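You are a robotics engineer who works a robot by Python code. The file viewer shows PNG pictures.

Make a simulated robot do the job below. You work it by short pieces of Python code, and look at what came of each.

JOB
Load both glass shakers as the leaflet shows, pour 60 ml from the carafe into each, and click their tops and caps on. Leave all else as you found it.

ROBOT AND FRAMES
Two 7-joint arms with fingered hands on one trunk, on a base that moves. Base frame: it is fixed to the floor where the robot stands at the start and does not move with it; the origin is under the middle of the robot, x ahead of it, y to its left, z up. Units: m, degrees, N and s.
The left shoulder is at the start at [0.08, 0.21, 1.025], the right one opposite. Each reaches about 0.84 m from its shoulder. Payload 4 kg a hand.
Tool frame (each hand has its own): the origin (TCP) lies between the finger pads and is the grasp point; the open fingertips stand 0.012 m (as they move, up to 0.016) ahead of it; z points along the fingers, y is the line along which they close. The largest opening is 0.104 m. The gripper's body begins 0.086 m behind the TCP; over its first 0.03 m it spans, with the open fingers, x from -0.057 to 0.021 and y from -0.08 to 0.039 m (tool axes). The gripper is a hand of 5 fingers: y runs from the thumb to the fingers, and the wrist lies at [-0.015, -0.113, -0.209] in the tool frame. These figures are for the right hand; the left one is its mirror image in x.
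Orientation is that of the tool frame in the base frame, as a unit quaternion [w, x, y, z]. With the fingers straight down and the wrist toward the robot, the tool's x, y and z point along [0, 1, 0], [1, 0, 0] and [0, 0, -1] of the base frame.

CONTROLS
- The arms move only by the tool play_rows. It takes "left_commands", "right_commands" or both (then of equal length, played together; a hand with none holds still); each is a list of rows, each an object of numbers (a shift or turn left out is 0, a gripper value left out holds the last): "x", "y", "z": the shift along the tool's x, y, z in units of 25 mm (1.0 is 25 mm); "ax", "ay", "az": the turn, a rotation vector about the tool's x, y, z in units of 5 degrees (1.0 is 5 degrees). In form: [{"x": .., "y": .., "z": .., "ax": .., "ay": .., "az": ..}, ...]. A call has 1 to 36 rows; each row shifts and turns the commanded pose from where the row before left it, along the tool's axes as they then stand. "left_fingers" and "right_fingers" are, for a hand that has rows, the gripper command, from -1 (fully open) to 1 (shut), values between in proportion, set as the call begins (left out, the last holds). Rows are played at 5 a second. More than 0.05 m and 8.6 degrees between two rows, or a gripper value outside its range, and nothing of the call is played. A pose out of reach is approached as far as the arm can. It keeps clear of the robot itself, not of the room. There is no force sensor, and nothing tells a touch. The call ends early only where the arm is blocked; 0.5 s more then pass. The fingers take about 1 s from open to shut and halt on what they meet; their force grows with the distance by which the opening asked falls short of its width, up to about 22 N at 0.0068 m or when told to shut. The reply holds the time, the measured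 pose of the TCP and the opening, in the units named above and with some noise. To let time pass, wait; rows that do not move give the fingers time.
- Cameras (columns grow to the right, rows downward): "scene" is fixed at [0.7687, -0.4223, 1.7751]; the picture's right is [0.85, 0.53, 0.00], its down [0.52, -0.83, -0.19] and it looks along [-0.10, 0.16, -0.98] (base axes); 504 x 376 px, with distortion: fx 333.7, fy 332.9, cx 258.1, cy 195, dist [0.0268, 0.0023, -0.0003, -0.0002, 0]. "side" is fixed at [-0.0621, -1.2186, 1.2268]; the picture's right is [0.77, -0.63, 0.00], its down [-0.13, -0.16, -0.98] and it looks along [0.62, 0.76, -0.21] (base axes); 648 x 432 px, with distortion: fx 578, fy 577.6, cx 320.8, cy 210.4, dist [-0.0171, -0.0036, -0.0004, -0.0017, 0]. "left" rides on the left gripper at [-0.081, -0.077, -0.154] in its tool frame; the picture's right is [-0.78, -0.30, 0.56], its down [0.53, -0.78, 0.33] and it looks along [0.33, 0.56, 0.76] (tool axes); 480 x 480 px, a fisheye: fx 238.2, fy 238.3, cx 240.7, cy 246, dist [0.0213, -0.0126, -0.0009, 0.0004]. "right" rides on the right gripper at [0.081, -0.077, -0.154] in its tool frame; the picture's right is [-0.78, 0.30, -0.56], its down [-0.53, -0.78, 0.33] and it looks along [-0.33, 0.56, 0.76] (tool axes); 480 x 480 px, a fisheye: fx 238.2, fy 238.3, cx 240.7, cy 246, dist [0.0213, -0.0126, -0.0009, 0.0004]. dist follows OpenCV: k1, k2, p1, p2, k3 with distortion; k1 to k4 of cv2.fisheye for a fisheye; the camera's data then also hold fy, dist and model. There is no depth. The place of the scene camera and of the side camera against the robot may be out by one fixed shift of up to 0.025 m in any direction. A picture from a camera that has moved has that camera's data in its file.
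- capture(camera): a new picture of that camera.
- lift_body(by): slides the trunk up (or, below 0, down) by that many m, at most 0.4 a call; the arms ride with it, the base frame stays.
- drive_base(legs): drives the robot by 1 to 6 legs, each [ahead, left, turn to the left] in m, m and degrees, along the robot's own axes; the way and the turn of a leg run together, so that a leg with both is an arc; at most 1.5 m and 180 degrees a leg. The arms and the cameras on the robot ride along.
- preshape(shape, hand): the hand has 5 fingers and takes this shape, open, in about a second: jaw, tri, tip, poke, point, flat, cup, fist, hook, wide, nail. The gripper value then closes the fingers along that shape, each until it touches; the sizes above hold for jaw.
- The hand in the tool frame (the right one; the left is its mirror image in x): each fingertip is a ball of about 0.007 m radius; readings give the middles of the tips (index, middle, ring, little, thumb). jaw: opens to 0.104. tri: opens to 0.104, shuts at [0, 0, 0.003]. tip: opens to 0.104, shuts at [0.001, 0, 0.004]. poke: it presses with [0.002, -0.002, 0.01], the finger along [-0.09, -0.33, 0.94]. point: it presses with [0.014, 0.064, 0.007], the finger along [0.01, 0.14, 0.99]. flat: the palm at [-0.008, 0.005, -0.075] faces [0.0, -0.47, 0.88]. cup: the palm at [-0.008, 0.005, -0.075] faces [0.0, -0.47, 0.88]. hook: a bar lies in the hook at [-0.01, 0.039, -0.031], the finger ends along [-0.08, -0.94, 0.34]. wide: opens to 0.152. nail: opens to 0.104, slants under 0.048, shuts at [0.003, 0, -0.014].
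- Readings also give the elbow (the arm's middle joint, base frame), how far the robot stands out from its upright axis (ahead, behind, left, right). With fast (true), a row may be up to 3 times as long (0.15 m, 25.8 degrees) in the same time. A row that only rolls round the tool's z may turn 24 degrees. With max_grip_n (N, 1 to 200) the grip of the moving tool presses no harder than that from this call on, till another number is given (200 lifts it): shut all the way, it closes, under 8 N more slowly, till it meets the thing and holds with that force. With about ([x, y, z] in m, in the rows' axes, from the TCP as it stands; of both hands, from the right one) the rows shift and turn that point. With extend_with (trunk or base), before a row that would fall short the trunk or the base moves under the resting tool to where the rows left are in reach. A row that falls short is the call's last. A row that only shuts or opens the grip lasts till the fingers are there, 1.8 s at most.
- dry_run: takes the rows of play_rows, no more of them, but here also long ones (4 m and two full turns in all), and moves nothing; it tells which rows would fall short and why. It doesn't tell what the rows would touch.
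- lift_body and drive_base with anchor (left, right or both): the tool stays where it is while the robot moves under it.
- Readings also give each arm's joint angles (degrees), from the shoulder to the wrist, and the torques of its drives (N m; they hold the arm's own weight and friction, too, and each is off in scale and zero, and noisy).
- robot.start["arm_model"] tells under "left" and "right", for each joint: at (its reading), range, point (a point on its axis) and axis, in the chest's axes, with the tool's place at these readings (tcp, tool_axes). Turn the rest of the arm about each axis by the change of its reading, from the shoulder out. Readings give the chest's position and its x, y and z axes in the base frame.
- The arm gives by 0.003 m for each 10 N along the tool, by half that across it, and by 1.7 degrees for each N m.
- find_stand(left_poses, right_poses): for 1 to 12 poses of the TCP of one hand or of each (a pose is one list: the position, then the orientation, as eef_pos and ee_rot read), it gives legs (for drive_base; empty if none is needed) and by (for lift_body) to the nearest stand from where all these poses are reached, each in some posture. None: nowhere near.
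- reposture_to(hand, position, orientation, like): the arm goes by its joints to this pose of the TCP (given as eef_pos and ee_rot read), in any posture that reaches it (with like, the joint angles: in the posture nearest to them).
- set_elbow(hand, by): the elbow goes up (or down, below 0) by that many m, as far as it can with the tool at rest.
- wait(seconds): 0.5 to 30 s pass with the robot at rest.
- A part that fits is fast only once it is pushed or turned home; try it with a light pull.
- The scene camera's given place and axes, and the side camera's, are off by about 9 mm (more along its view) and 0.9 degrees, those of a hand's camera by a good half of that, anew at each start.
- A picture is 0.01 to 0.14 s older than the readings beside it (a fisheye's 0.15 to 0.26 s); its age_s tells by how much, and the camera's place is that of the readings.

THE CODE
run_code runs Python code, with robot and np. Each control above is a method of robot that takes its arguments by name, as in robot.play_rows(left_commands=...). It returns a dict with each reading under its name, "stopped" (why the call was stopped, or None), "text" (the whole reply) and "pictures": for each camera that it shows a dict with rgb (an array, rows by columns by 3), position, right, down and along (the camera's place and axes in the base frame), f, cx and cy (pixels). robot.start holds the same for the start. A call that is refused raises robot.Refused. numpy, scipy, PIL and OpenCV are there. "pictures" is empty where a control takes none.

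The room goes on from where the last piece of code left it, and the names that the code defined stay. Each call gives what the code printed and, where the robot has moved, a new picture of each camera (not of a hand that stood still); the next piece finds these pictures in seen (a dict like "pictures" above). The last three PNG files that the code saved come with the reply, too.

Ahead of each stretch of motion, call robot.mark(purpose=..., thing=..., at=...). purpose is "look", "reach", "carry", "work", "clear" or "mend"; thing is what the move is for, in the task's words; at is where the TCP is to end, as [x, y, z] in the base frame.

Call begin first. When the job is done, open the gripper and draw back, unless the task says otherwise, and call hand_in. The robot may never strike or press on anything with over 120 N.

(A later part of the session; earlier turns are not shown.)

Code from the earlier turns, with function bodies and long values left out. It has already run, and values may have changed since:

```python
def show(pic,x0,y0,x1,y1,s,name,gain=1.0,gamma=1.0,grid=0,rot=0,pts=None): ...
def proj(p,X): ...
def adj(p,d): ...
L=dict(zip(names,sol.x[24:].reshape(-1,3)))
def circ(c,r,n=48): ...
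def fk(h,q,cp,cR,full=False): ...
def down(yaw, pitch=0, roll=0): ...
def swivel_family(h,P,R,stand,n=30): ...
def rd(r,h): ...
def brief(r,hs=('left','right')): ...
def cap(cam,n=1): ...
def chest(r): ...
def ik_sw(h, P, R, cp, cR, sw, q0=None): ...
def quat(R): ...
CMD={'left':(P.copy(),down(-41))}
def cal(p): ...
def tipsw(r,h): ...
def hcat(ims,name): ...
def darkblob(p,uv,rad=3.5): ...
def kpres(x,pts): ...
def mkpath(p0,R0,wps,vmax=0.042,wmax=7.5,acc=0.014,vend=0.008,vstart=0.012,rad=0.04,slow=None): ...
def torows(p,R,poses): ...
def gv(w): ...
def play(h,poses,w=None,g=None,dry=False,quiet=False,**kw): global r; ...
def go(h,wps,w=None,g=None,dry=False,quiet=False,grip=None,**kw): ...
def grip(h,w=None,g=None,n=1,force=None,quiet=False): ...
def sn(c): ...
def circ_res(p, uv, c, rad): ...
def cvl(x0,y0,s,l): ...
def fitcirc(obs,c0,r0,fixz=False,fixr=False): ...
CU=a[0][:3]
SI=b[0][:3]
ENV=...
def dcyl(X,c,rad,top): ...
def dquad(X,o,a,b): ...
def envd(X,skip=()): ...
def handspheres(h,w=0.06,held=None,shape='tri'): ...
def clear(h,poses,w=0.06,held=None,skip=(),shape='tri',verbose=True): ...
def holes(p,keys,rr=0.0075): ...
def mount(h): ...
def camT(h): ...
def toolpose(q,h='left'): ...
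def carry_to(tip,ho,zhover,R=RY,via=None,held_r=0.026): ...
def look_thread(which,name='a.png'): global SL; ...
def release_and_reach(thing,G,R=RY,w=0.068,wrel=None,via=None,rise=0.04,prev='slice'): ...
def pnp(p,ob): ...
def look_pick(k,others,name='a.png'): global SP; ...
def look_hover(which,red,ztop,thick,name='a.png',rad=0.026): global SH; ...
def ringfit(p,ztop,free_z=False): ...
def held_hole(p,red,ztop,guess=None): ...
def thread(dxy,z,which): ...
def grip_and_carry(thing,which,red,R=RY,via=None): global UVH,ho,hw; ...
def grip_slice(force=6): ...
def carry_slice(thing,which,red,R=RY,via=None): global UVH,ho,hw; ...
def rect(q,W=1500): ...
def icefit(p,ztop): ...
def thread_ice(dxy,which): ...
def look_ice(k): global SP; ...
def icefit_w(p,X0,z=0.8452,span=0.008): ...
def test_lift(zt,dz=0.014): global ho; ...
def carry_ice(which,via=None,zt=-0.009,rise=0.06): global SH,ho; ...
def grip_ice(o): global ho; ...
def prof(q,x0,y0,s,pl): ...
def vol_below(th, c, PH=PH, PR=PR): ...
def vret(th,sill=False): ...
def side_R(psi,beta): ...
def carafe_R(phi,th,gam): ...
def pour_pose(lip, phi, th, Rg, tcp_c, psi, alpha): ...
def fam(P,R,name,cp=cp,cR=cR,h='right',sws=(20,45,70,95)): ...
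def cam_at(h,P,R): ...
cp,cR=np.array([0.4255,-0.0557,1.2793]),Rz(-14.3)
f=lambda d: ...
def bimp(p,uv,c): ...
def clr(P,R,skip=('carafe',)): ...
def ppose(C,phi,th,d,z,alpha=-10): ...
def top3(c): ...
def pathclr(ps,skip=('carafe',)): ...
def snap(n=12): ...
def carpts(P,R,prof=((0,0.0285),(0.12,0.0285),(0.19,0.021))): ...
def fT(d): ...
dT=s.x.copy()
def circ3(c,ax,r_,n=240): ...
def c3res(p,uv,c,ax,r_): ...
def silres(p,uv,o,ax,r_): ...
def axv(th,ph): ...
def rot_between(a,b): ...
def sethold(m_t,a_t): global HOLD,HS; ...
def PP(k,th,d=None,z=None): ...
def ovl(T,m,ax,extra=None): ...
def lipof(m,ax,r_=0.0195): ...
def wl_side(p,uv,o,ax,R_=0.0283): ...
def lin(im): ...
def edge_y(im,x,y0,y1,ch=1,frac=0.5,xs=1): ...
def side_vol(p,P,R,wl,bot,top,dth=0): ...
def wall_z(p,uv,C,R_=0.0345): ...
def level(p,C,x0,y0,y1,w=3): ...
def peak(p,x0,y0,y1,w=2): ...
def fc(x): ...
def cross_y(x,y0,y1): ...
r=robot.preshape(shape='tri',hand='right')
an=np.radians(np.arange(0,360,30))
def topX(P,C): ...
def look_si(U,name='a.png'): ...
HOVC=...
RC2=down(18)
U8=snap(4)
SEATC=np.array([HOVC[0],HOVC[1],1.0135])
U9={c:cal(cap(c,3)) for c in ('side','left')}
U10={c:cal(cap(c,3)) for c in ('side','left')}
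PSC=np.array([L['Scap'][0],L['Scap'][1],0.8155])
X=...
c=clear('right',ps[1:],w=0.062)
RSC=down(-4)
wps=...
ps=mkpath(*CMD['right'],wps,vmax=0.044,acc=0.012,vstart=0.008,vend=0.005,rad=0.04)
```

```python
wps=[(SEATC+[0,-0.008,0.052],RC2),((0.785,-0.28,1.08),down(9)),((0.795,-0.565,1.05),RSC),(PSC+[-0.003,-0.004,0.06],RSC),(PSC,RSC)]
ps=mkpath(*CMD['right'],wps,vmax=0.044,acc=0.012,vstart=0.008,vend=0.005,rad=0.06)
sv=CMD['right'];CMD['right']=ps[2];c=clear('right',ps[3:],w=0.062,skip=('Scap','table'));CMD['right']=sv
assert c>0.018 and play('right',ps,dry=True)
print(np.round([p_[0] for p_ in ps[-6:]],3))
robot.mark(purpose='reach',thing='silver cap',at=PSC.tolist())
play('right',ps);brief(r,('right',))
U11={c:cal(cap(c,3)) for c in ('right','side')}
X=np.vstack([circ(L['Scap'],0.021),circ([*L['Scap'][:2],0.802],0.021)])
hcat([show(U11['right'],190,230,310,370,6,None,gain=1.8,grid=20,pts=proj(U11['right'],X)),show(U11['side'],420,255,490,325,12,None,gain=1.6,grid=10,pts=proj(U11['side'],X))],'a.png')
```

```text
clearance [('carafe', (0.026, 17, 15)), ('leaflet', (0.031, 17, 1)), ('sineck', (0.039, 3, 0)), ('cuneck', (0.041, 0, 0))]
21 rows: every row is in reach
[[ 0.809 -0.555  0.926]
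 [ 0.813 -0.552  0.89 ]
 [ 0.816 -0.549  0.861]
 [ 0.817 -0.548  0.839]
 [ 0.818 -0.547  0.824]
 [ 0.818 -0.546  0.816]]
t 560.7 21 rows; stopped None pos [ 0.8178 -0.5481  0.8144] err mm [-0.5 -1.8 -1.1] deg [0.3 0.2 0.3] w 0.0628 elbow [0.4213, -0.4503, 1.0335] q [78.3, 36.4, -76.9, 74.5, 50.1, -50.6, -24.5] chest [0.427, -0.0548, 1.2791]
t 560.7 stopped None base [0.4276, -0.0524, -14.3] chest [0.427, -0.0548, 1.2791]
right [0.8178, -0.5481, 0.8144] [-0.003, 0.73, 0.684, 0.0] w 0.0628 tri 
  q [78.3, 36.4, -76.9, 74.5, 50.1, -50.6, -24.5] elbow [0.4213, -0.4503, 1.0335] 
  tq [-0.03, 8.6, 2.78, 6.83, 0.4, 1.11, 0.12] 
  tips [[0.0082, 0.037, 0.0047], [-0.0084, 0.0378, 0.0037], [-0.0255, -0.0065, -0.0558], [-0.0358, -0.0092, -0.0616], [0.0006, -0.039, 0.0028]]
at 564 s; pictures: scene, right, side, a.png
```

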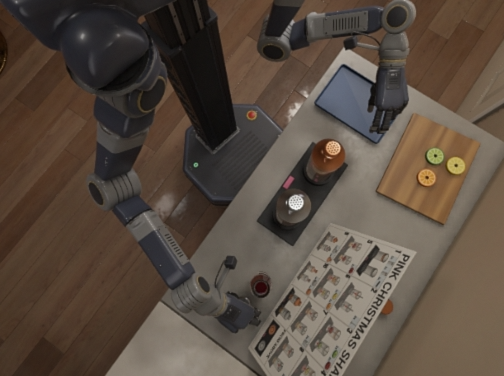

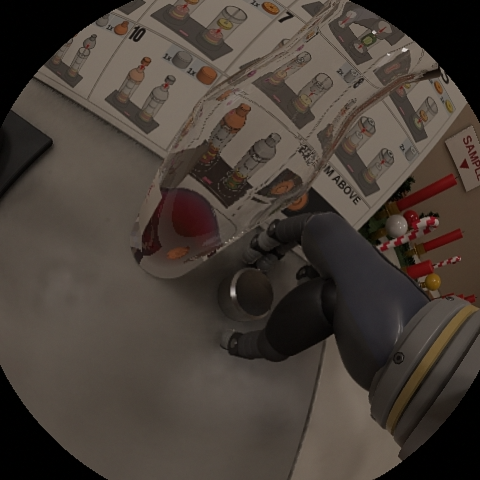

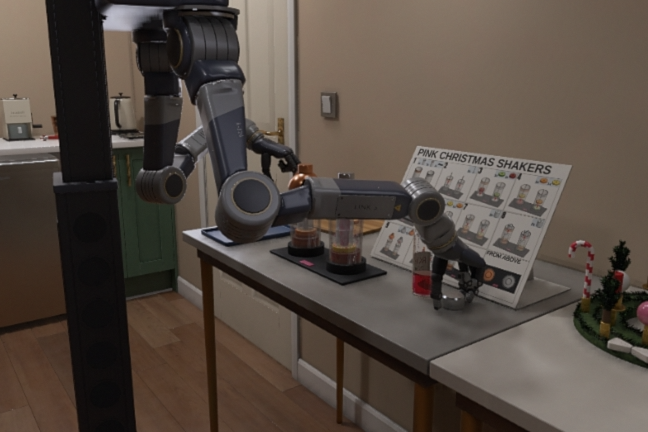

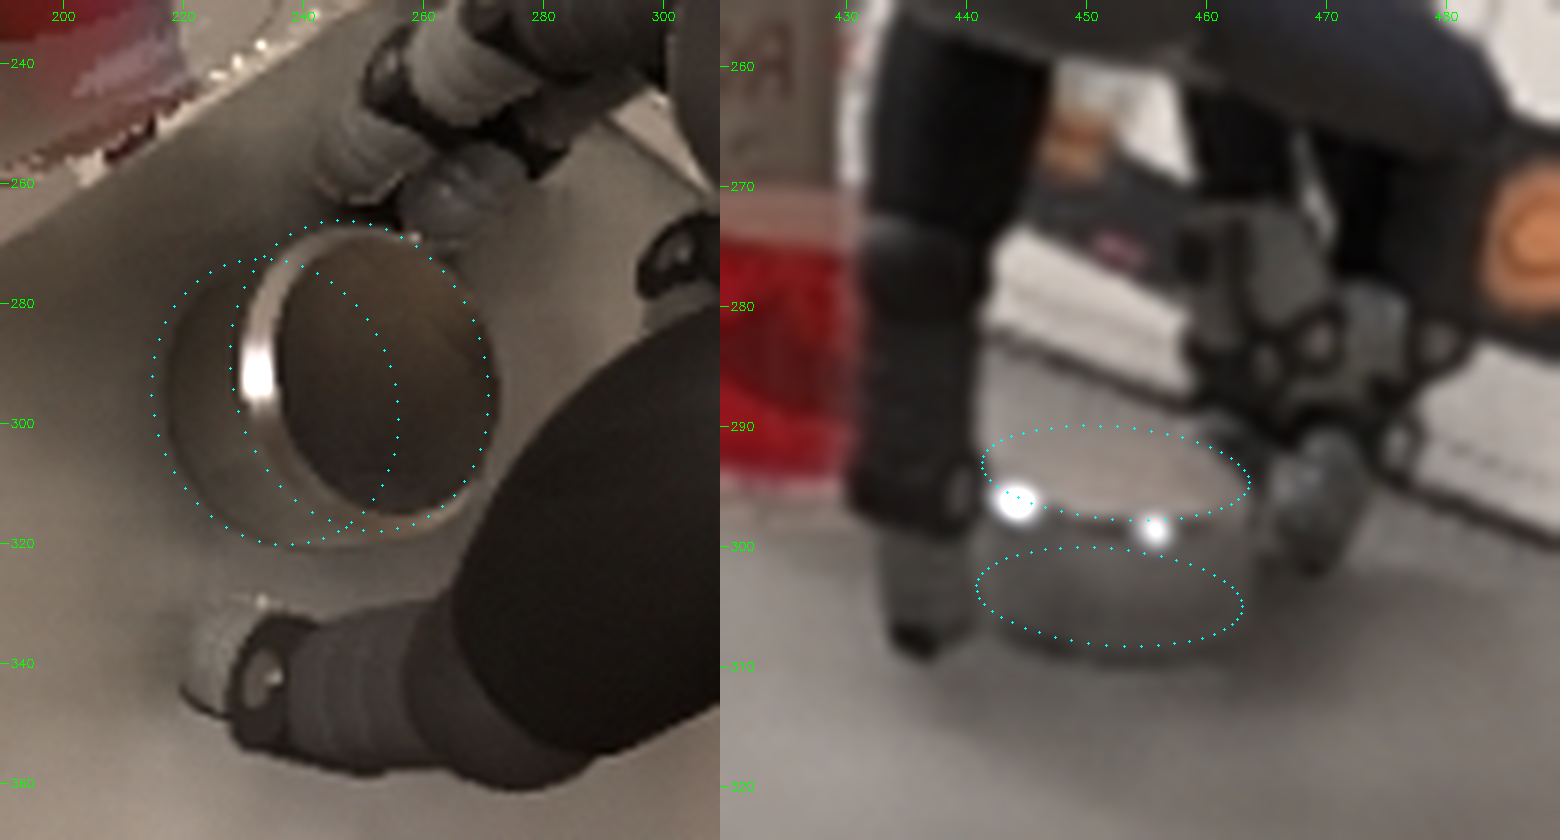

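```python
grip('right',w=0.029,force=22);print(r['right_fingertips'])
U12=cal(cap('right',2))
assert 0.033<r['right_grip_width']<0.042
ENV.pop('Scap')
CAPS=np.array([[0.014*np.cos(a),0.014*np.sin(a),0.006,0.007] for a in an])
HOV2=np.array([SI[0],SI[1]+0.0003,1.046]);RS2=down(0)
wps=[(PSC+[-0.004,-0.003,0.06],RSC),((0.80,-0.562,1.055),RSC),((SI[0],SI[1]-0.01,1.078),RS2),(HOV2,RS2)]
ps=mkpath(*CMD['right'],wps,vmax=0.042,acc=0.012,vstart=0.008,vend=0.005,rad=0.06)
c=clear('right',ps[:-3],w=0.04,held=CAPS,skip=('table',));assert c>0.016 and play('right',ps,dry=True)
robot.mark(purpose='carry',thing='silver cap onto the silver top',at=[SI[0],SI[1],1.02])
play('right',ps);brief(r,('right',))
U13=snap(4)
X=np.vstack([circ(HOV2-[0,0,0.013],0.021,24),circ(HOV2+[0,0,0.008],0.021,24),circ([SI[0],SI[1],1.0265],0.0175,24)])
hcat([show(U13['side'],322,145,372,195,15,None,gain=1.8,grid=5),show(U13['side'],322,145,372,195,15,None,gain=1.8,pts=proj(U13['side'],X))],'a.png')
hcat([show(U13['left'],275,0,345,70,11,None,gain=1.7,grid=10),show(U13['left'],275,0,345,70,11,None,gain=1.7,pts=proj(U13['left'],X))],'b.png')
hcat([show(p,170,230,310,370,5.5,None,gain=1.8,grid=20) for p in (U12,U13['right'])],'c.png')
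```

```text
t 569.0 1 rows; stopped None pos [ 0.8179 -0.5481  0.8143] err mm [-0.4 -1.8 -1.2] deg [0.3 0.2 0.3] w 0.0335 elbow [0.4213, -0.4503, 1.0335] q [78.2, 36.4, -76.9, 74.4, 50.1, -50.6, -24.4] chest [0.427, -0.0549, 1.2791]
[[0.0099, 0.0249, 0.0042], [-0.0096, 0.024, 0.004], [-0.0245, -0.007, -0.0595], [-0.036, -0.0077, -0.066], [0.0005, -0.0261, 0.0026]]
clearance [('carafe', (0.026, 0, 15)), ('sineck', (0.035, 13, 26)), ('leaflet', (0.044, 0, 1)), ('sidome', (0.057, 12, 26))]
17 rows: every row is in reach
t 574.6 17 rows; stopped None pos [ 0.7945 -0.2595  1.0468] err mm [-0.2  2.1  0.8] deg [ 0.   0.2 -0.2] w 0.0337 elbow [0.5494, -0.5051, 1.1123] q [46.6, 56.3, -78.5, 127.2, 36.9, -94.8, 48.0] chest [0.4271, -0.055, 1.2797]
t 574.6 stopped None base [0.4276, -0.0524, -14.3] chest [0.4271, -0.055, 1.2797]
right [0.7945, -0.2595, 1.0468] [-0.001, 0.708, 0.706, -0.001] w 0.0337 tri 
  q [46.6, 56.3, -78.5, 127.2, 36.9, -94.8, 48.0] elbow [0.5494, -0.5051, 1.1123] 
  tq [-0.15, 7.73, 3.01, 2.9, -0.49, 0.92, 0.11] 
  tips [[0.0099, 0.0249, 0.0042], [-0.0092, 0.0224, 0.0039], [-0.0258, -0.0045, -0.0646], [-0.0375, -0.006, -0.07], [0.0005, -0.0271, 0.0028]]
at 583 s; pictures: scene, right, side, a.png, b.png, c.png
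```

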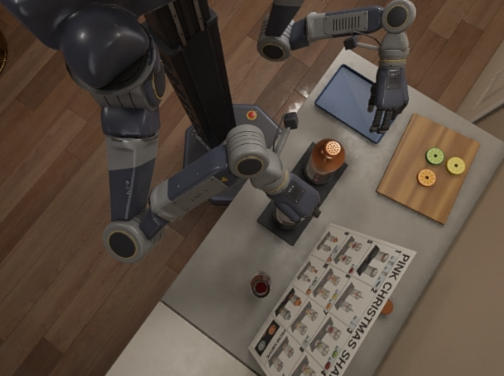

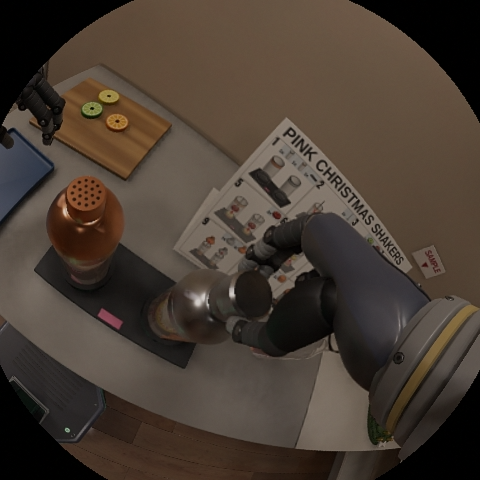

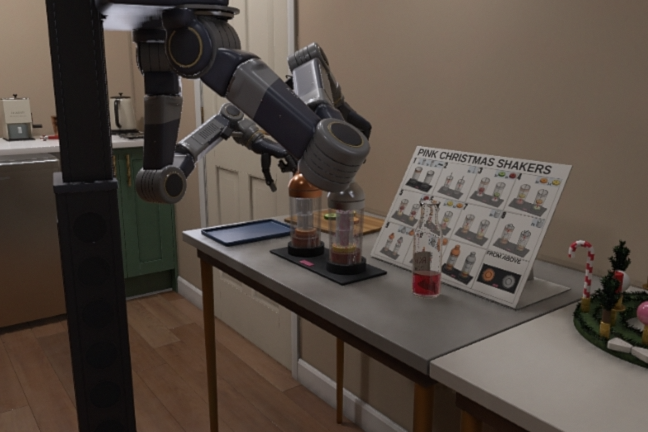

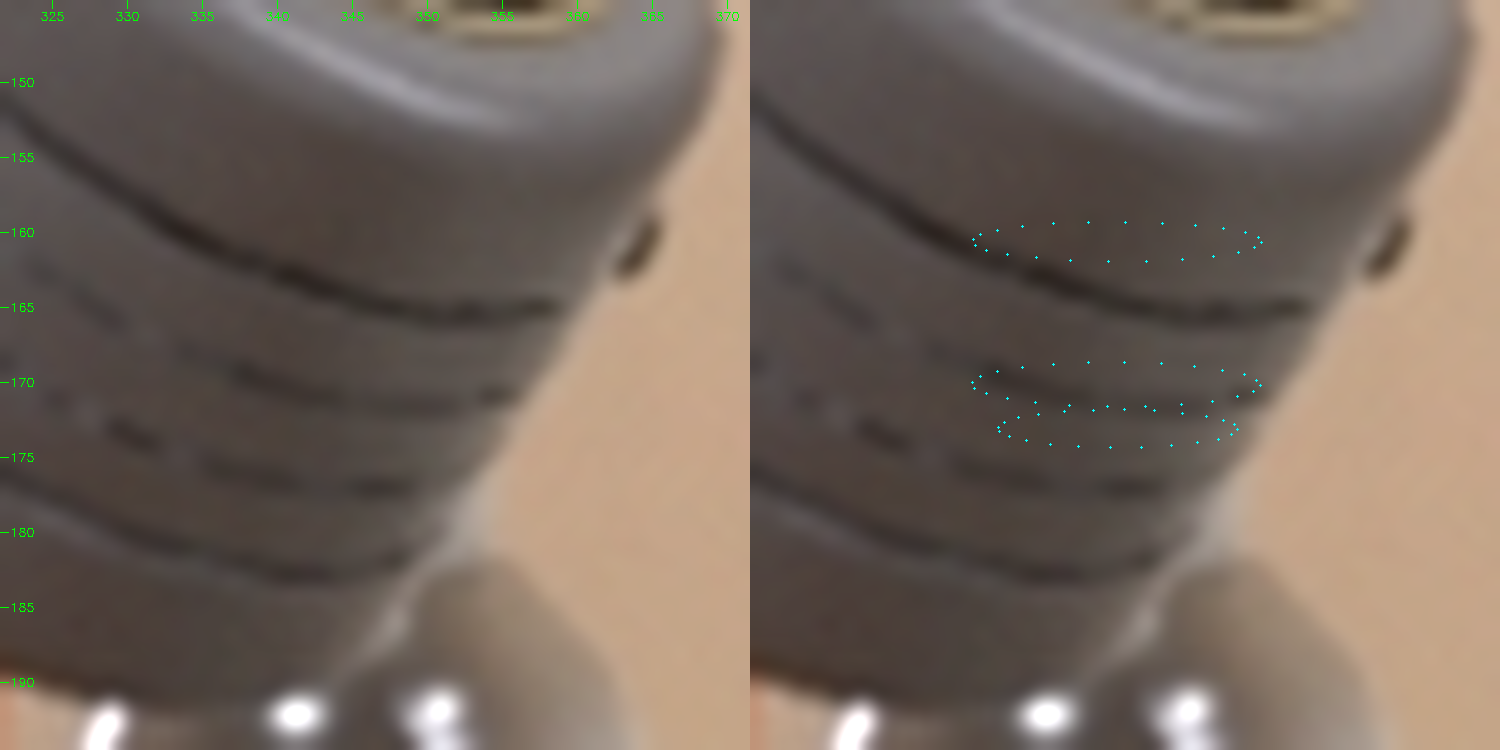

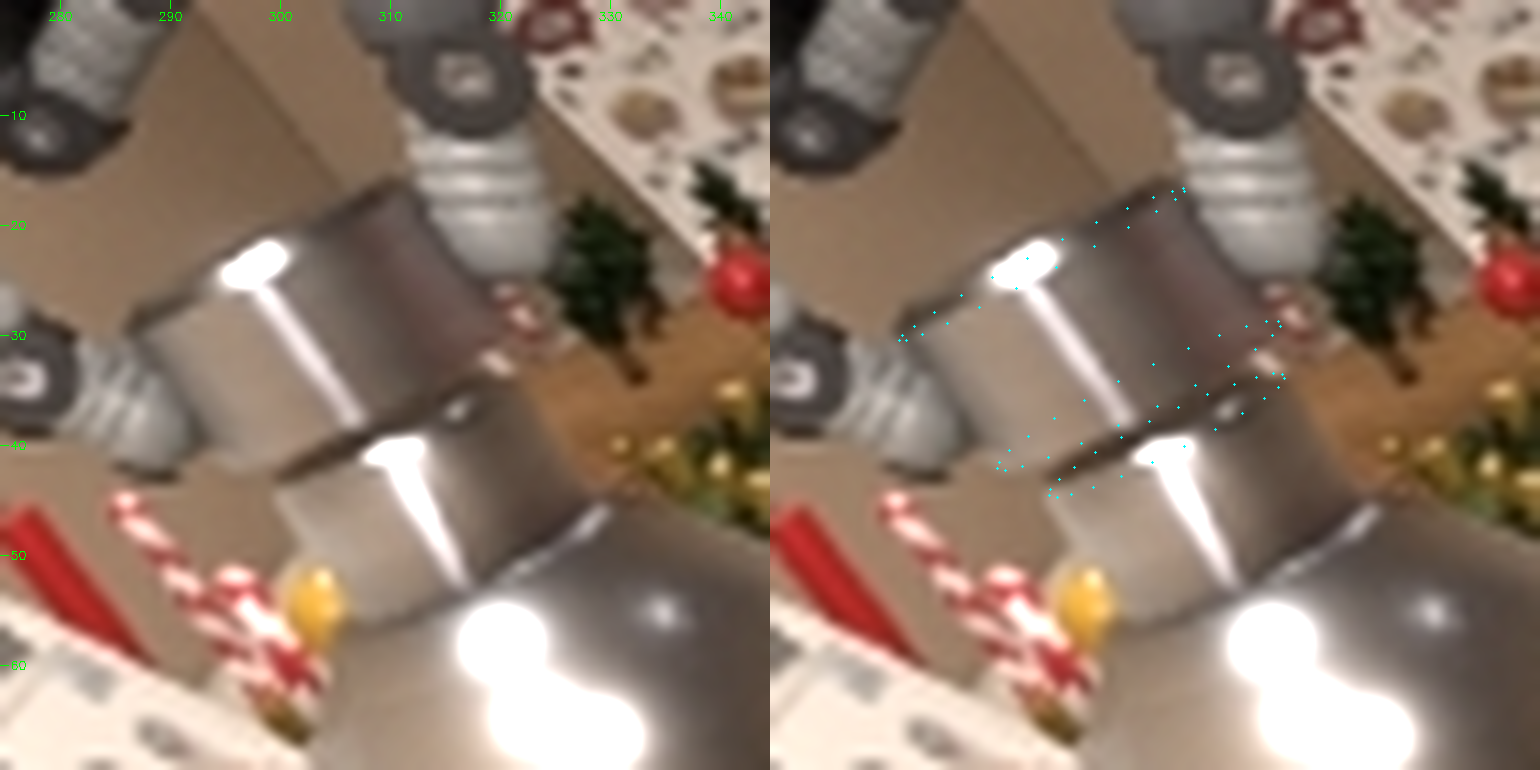

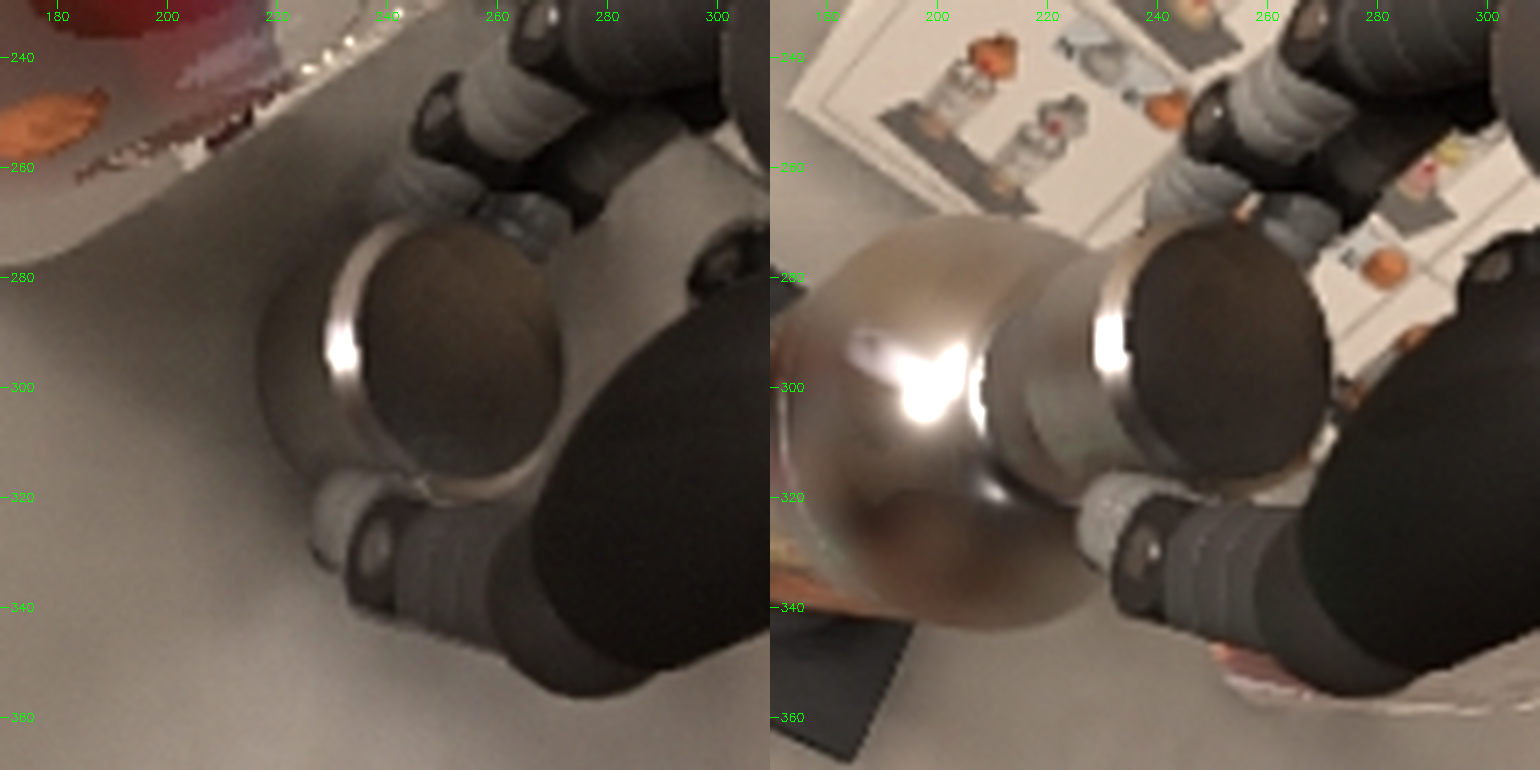

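```python
U13['right']=cal(cap('right',10))
show(U13['right'],165,255,280,352,11,'a.png',gain=2.2,grid=10)
show(U13['scene'],265,180,325,235,14,'b.png',gain=1.6,grid=10)
```

```text
at 591 s; pictures: a.png, b.png
```

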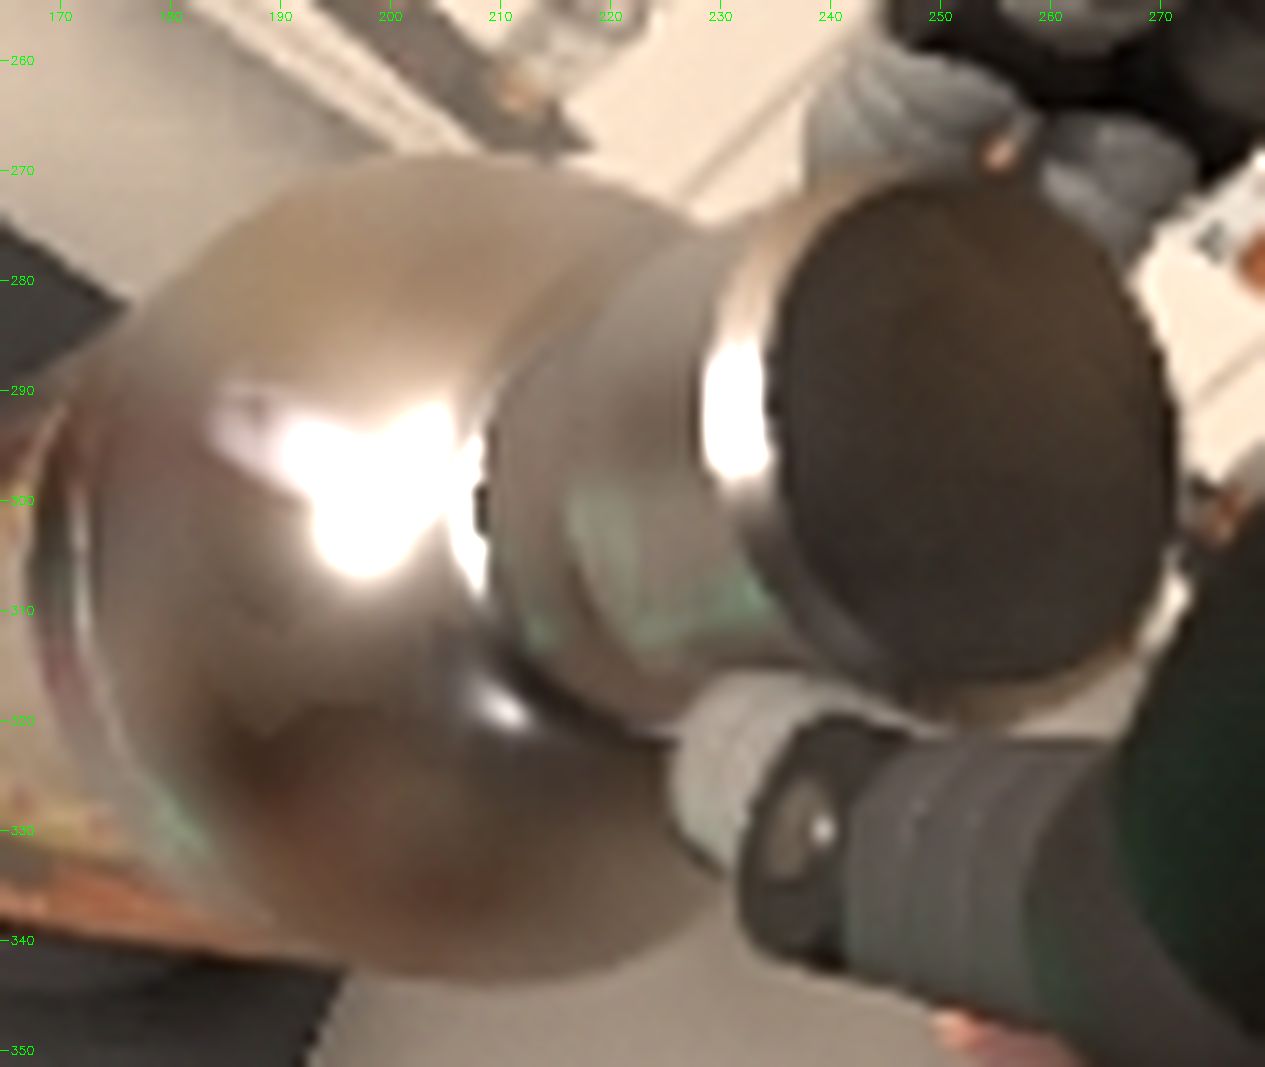

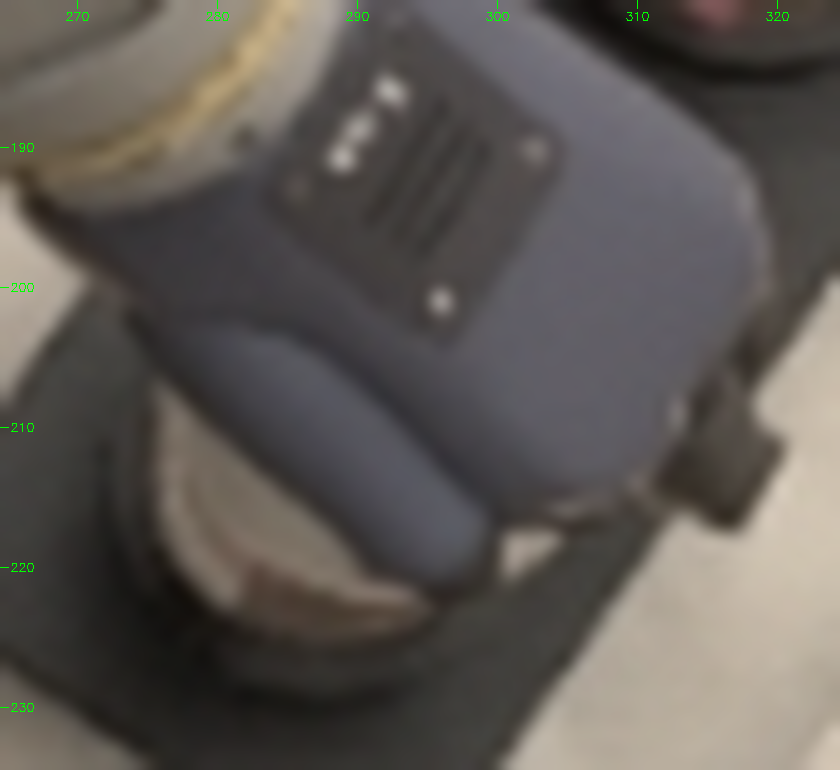

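```python
p=adj(U13['right'],dT*0.5)
capTop=cvl(165,255,11,[(768,400),(790,280),(850,205),(940,178),(1040,200),(1125,290),(1175,440),(1160,570),(1090,660),(980,682),(880,635),(800,520)])
capBot=cvl(165,255,11,[(700,226),(640,265),(585,345),(562,450),(572,560),(615,640),(660,676)])
neckB=cvl(165,255,11,[(530,355),(495,410),(484,510),(500,620),(550,695),(640,737)])
dome=cvl(165,255,11,[(440,152),(320,175),(210,240),(130,320),(92,480),(95,620),(150,780),(270,920),(400,975),(520,983),(640,955)])
print('capTop',fitcirc([(p,capTop)],np.array([SI[0],SI[1],1.0555]),0.018,fixz=True))
print('capBot',fitcirc([(p,capBot)],np.array([SI[0],SI[1],1.034]),0.0205,fixz=True))
print('capBot r',fitcirc([(p,capBot)],np.array([SI[0],SI[1],1.034]),0.0205,fixz=True,fixr=True))
print('neck',fitcirc([(p,neckB)],np.array([SI[0],SI[1],1.0075]),0.0175,fixz=True,fixr=True))
print('dome',fitcirc([(p,dome)],np.array([SI[0],SI[1],0.975]),0.042,fixz=True))
pl=U13['left']
lb=cvl(275,0,11,[(225,465),(250,470),(330,440),(430,395),(490,350),(505,325)]);lt=cvl(275,0,11,[(130,325),(220,272),(320,215),(390,180)]);ln=cvl(275,0,11,[(350,625),(420,612),(500,575),(570,535),(600,505)]);lnt=cvl(275,0,11,[(278,490),(350,470),(450,425),(510,385)])
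print('capBot',fitcirc([(p,capBot),(pl,lb)],np.array([SI[0],SI[1],1.034]),0.0205))
print('neckB',fitcirc([(p,neckB),(pl,ln)],np.array([SI[0],SI[1],1.0075]),0.0175))
print('capTop',fitcirc([(p,capTop),(pl,lt)],np.array([SI[0],SI[1],1.0555]),0.018))
print(toolpose(U13['right'],'right')[0])
```

```text
capTop (array([ 0.796 , -0.263 ,  1.0555,  0.0189]), array([ 0.1, -0.2, -0.3,  0.1, -0.2,  0.4,  0.5, -0. , -0.4, -0.2,  0.1,  0.6,  0. ,  0. ]))
capBot (array([ 0.7945, -0.2609,  1.034 ,  0.0212]), array([-0.2,  0.1,  0.3,  0.2, -0.5, -0.4,  0.5,  0. ,  0. ]))
capBot r (array([ 0.7942, -0.26  ,  1.034 ,  0.0205]), array([-0.6,  0. ,  0.5,  0.4, -0.4, -0.5,  0.2,  0. ,  0. ]))
neck (array([ 0.7948, -0.2625,  1.0075,  0.0175]), array([-1.3, -0.3,  1.2,  0.3, -0.5, -0.9,  0. ,  0. ]))
dome (array([ 0.7964, -0.2624,  0.975 ,  0.0419]), array([ 0.1,  0.2,  0.1, -1. ,  0.4,  0.5,  0.1, -0.5,  0. ,  0.3, -0.2, -0. , -0. ]))
capBot (array([ 0.7952, -0.2618,  1.0324,  0.0215]), array([-0.2,  0.1,  0.3,  0.2, -0.5, -0.4,  0.6, -0.2,  0.3,  0. , -0.5,  0.1,  0. , -0. ,  0. ]))
neckB (array([ 0.7969, -0.2651,  1.0067,  0.0198]), array([-0.4, -0.1,  0.8, -0.1, -0.5,  0.3,  0.4, -0.1, -0. , -0.2, -0.1, -0. ,  0. ]))
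capTop (array([ 0.7958, -0.2629,  1.0556,  0.0189]), array([ 0.1, -0.2, -0.3,  0.1, -0.3,  0.3,  0.5,  0. , -0.3, -0.1,  0.2,  0.7, -0.1,  0.5,  0.1, -0.9,  0. ,  0. ]))
[ 0.7948 -0.2626  1.0477]
at 591 s; pictures: none, as the robot has not moved
```

```python
SC=np.array([HOV2[0]+0.0003,HOV2[1]-0.0002,1.021])
robot.mark(purpose='work',thing='press the silver cap home',at=(SC-[0,0,0.007]).tolist())
play('right',[(SC+[0,0,dz],RS2) for dz in (0.022,0.018,0.014,0.010)]);print(r['right_joint torques'])
assert r['right_eef_pos'][2]<1.0345
play('right',[(SC+[0,0,dz],RS2) for dz in (0.007,0.004,0.001,-0.002,-0.005,-0.007)],w=0.0245);print(r['right_joint torques'],r['right_fingertips'])
U14={c:cal(cap(c,3)) for c in ('side','left','right')}
hcat([show(U['left'],275,0,365,95,8,None,gain=1.7,grid=10) for U in (U13,U14)],'a.png')
hcat([show(U14['side'],315,150,378,215,11,None,gain=1.8,grid=10),show(U14['right'],170,230,310,370,5.1,None,gain=1.9,grid=20)],'b.png')
```

```text
t 592.6 4 rows; stopped None pos [ 0.7948 -0.2615  1.0313] err mm [-0.2  0.3  0.3] deg [-0.2  0.2 -0.2] w 0.0338 elbow [0.538, -0.5027, 1.1038] q [48.8, 54.1, -82.0, 126.6, 33.8, -92.2, 47.0] chest [0.427, -0.055, 1.2797]
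[0.35, 7.22, 2.87, 3.47, -0.47, 1.02, 0.06]
t 594.5 6 rows; stopped None pos [ 0.7938 -0.2622  1.0212] err mm [-1.2 -0.4  7.2] deg [-0.1 -0.4 -0.2] w 0.0324 elbow [0.5295, -0.4994, 1.0954] q [50.6, 52.2, -84.9, 126.1, 31.1, -89.8, 46.3] chest [0.4253, -0.0552, 1.2798]
[-0.29, 5.09, 0.09, 0.29, 0.83, -0.45, -0.07] [[0.008, 0.0232, 0.0035], [-0.0079, 0.0232, 0.0028], [-0.0258, -0.0045, -0.0646], [-0.0375, -0.006, -0.07], [-0.0009, -0.0259, 0.0029]]
at 599 s; pictures: scene, right, side, a.png, b.png
```

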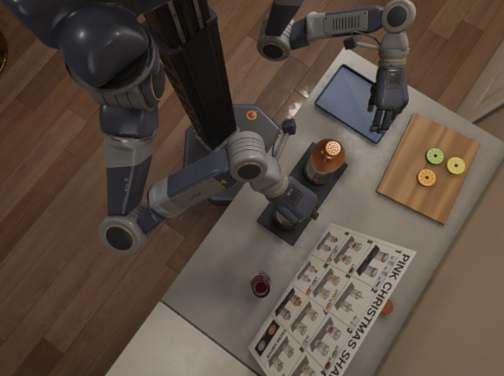

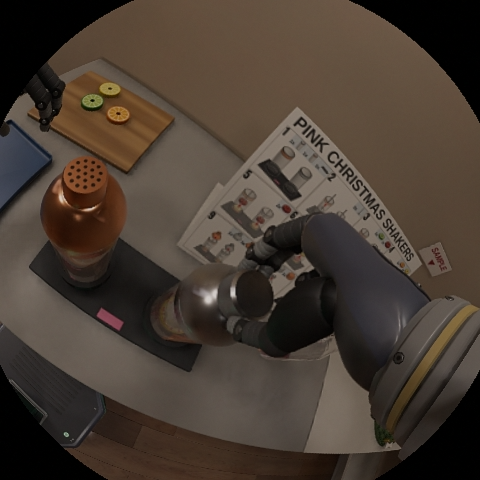

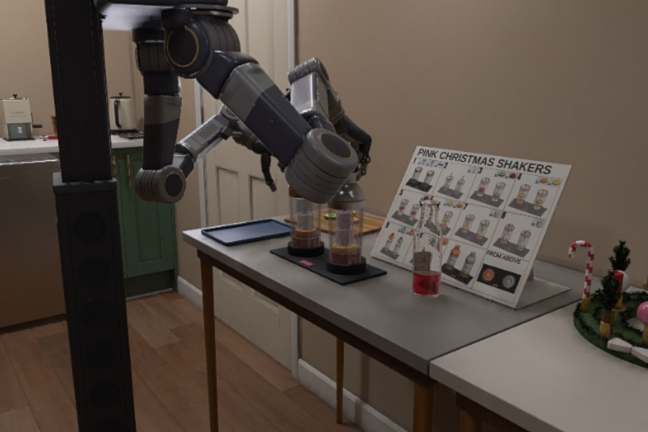

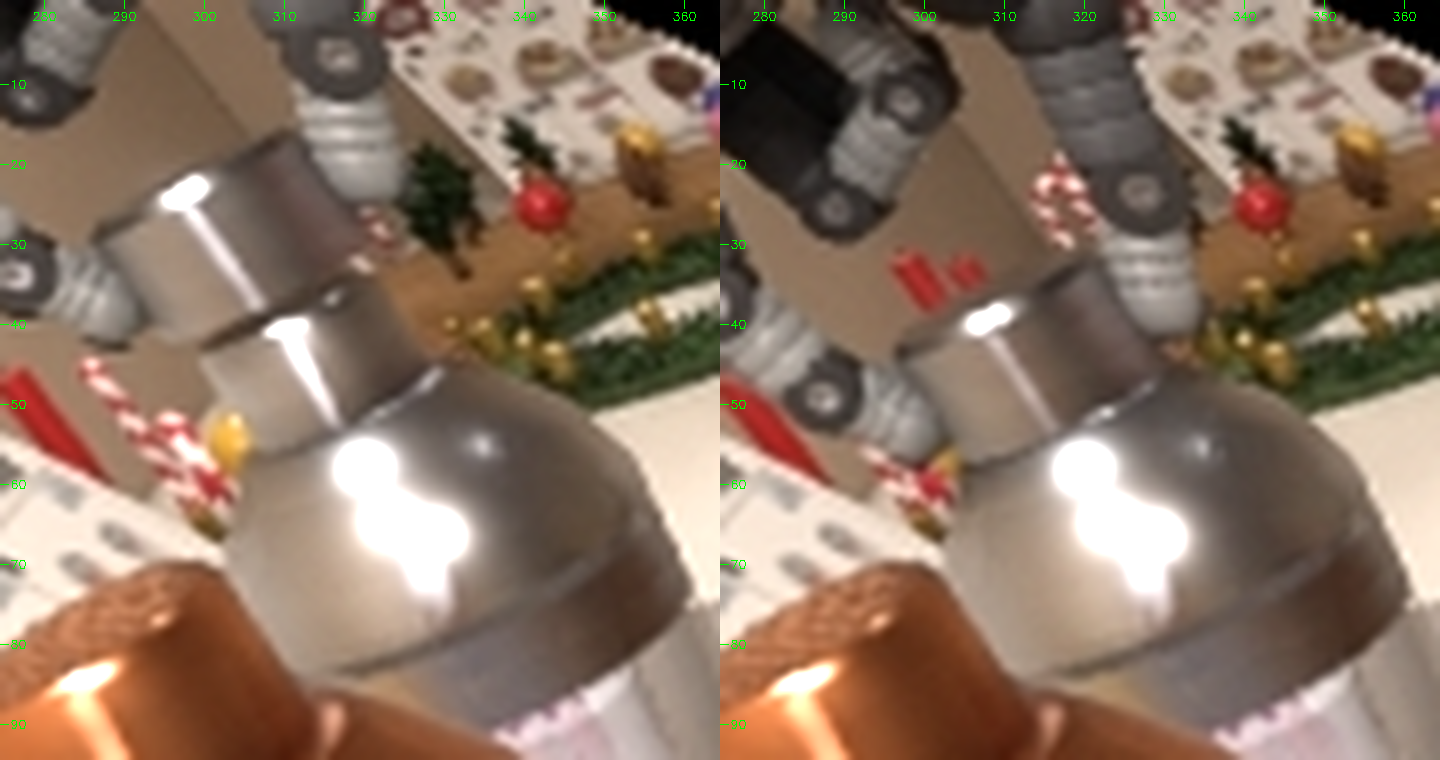

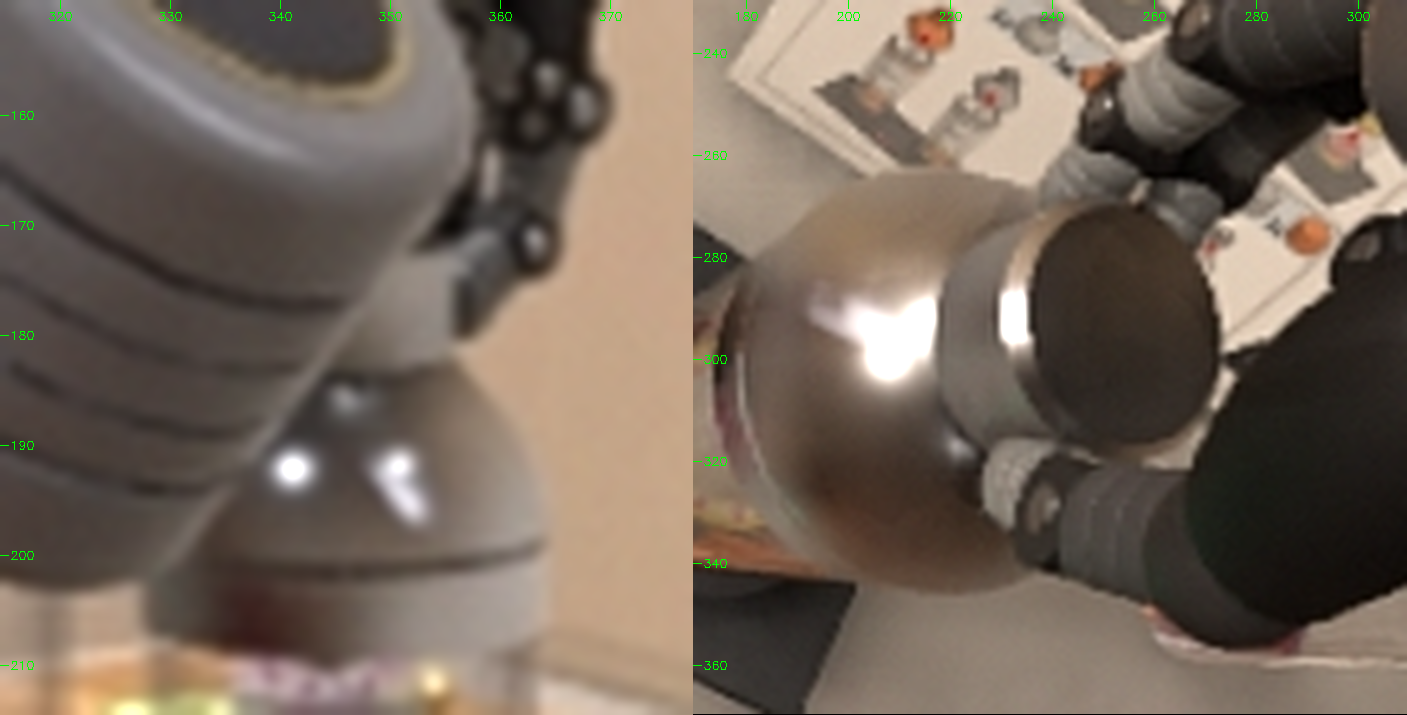

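```python
robot.mark(purpose='work',thing='light pull on the silver cap',at=(SC+[0,0,0.005]).tolist())
play('right',[(SC+[0,0,dz],RS2) for dz in (-0.002,0.002,0.005)]);print(r['right_joint torques'],r['right_fingertips'])
U15={c:cal(cap(c,4)) for c in ('side','left')}
hcat([show(U['left'],280,15,370,100,8,None,gain=1.7,grid=10) for U in (U14,U15)],'a.png')
hcat([show(U['side'],335,160,375,212,14,None,gain=1.8,grid=5) for U in (U14,U15)],'b.png')
```

```text
t 602.0 3 rows; stopped None pos [ 0.7942 -0.2617  1.0262] err mm [-0.8  0.1  0.2] deg [-0.1  0.1 -0.1] w 0.0321 elbow [0.5372, -0.5019, 1.0996] q [49.7, 53.7, -83.7, 126.4, 32.9, -90.9, 47.0] chest [0.4272, -0.0546, 1.2796]
[0.6, 6.82, 2.55, 3.9, -0.59, 1.05, 0.06] [[0.0087, 0.0231, 0.0041], [-0.0094, 0.0225, 0.0038], [-0.0258, -0.0045, -0.0646], [-0.0375, -0.006, -0.07], [-0.0009, -0.0259, 0.0029]]
at 606 s; pictures: scene, right, side, a.png, b.png
```

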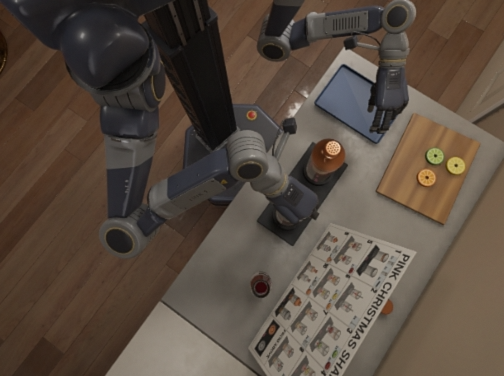

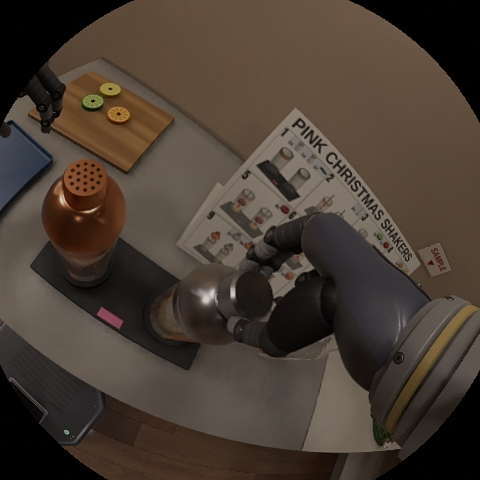

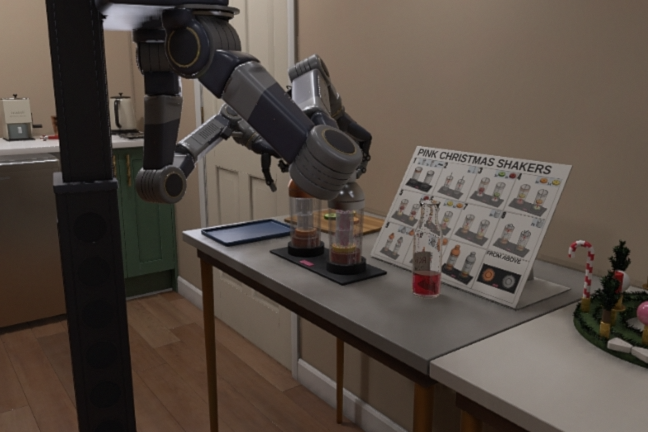

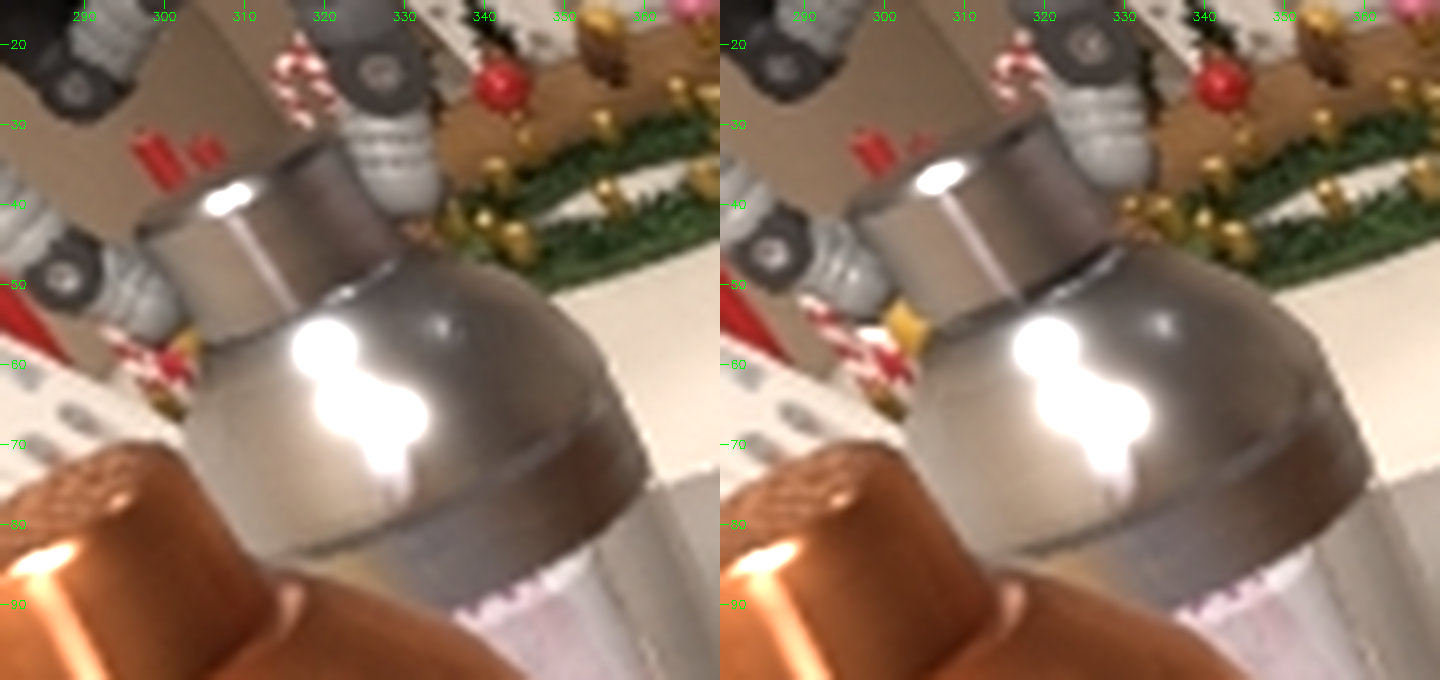

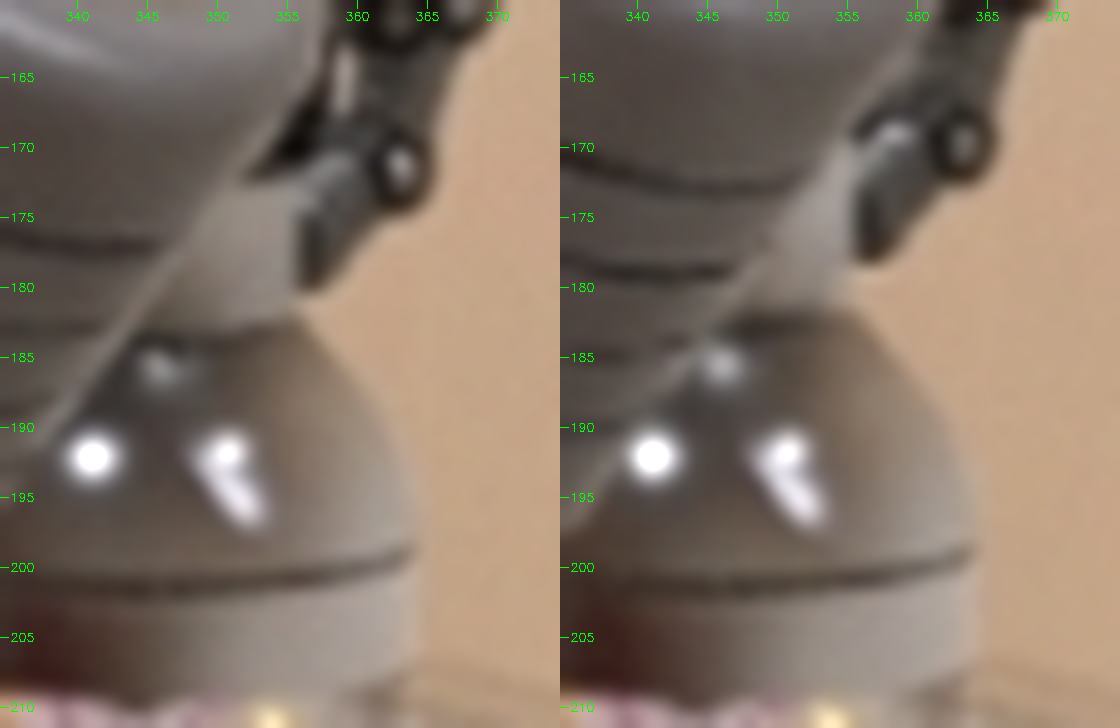

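```python
def force(q,t0,t1,h='right'):
    p,R,pts,axs=fk(h,np.array(q,float),cp,cR,True);J=np.cross(axs,p-pts);dt=np.array(t1)-np.array(t0)
    F=np.linalg.lstsq(J,-dt,rcond=None)[0];Fz=-(J[:,2]@dt)/(J[:,2]@J[:,2]);return np.round(F,1),round(Fz,1),np.round(J[:,2],2)
print('si top',force([39.7,28.0,-68.0,126.6,9.5,-101.1,32.4],[0.08,6.29,1.95,4.9,-0.47,1.13,0.1],[1.41,1.81,-0.58,-3.44,0.58,-2.86,-0.27]))
print('si pull',force([38.0,30.6,-66.7,126.5,11.9,-103.6,34.1],[0.08,6.29,1.95,4.9,-0.47,1.13,0.1],[0.01,7.29,2.46,7.38,-0.85,1.97,0.17]))
print('cu top',force([17.7,57.4,-83.2,116.1,30.2,-87.5,54.3],[0.45,8.63,3.39,3.97,-0.67,0.91,0.15],[0.15,4.79,-0.84,-2.09,1.06,-0.83,-0.11]))
print('cu pull',force([16.4,58.3,-81.3,116.3,32.0,-89.7,54.3],[0.45,8.63,3.39,3.97,-0.67,0.91,0.15],[-0.58,10.16,4.89,4.82,-1.05,1.38,0.14]))
print('cap',force([50.6,52.2,-84.9,126.1,31.1,-89.8,46.3],[0.35,7.22,2.87,3.47,-0.47,1.02,0.06],[-0.29,5.09,0.09,0.29,0.83,-0.45,-0.07]))
print('cap pull',force([49.7,53.7,-83.7,126.4,32.9,-90.9,47.0],[0.35,7.22,2.87,3.47,-0.47,1.02,0.06],[0.6,6.82,2.55,3.9,-0.59,1.05,0.06]))
pl=U14['left'];p=adj(U14['right'],dT*0.5)
hcat([show(U['right'],195,250,290,335,8,None,gain=2.2,grid=10) for U in (U13,U14)],'a.png')
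show(U14['left'],290,25,340,70,20,'b.png',gain=1.9,grid=5,pts=proj(pl,np.vstack([circ([0.7955,-0.2622,1.0075],0.0215),circ([0.7955,-0.2622,1.0305],0.0189)])))
```

```text
si top (array([ 1.5,  4.7, 28.3]), np.float64(27.6), array([ 0.  ,  0.19,  0.14,  0.27, -0.05,  0.11,  0.01]))
si pull (array([ 1.7, -0.9, -8.2]), np.float64(-7.3), array([ 0.  ,  0.2 ,  0.14,  0.26, -0.06,  0.1 ,  0.01]))
cu top (array([-6.7, -2.6, 23.3]), np.float64(19.8), array([ 0.  ,  0.21,  0.29,  0.19, -0.09,  0.08,  0.01]))
cu pull (array([-0.8, -1.9, -5.2]), np.float64(-5.7), array([ 0.  ,  0.21,  0.28,  0.18, -0.09,  0.08,  0.01]))
cap (array([-1.7, -0.8, 14.4]), np.float64(13.7), array([ 0.  ,  0.13,  0.25,  0.2 , -0.08,  0.09,  0.01]))
cap pull (array([ 1.4, -0. , -0.3]), np.float64(0.3), array([ 0.  ,  0.14,  0.26,  0.19, -0.08,  0.09,  0.01]))
at 606 s; pictures: a.png, b.png
```

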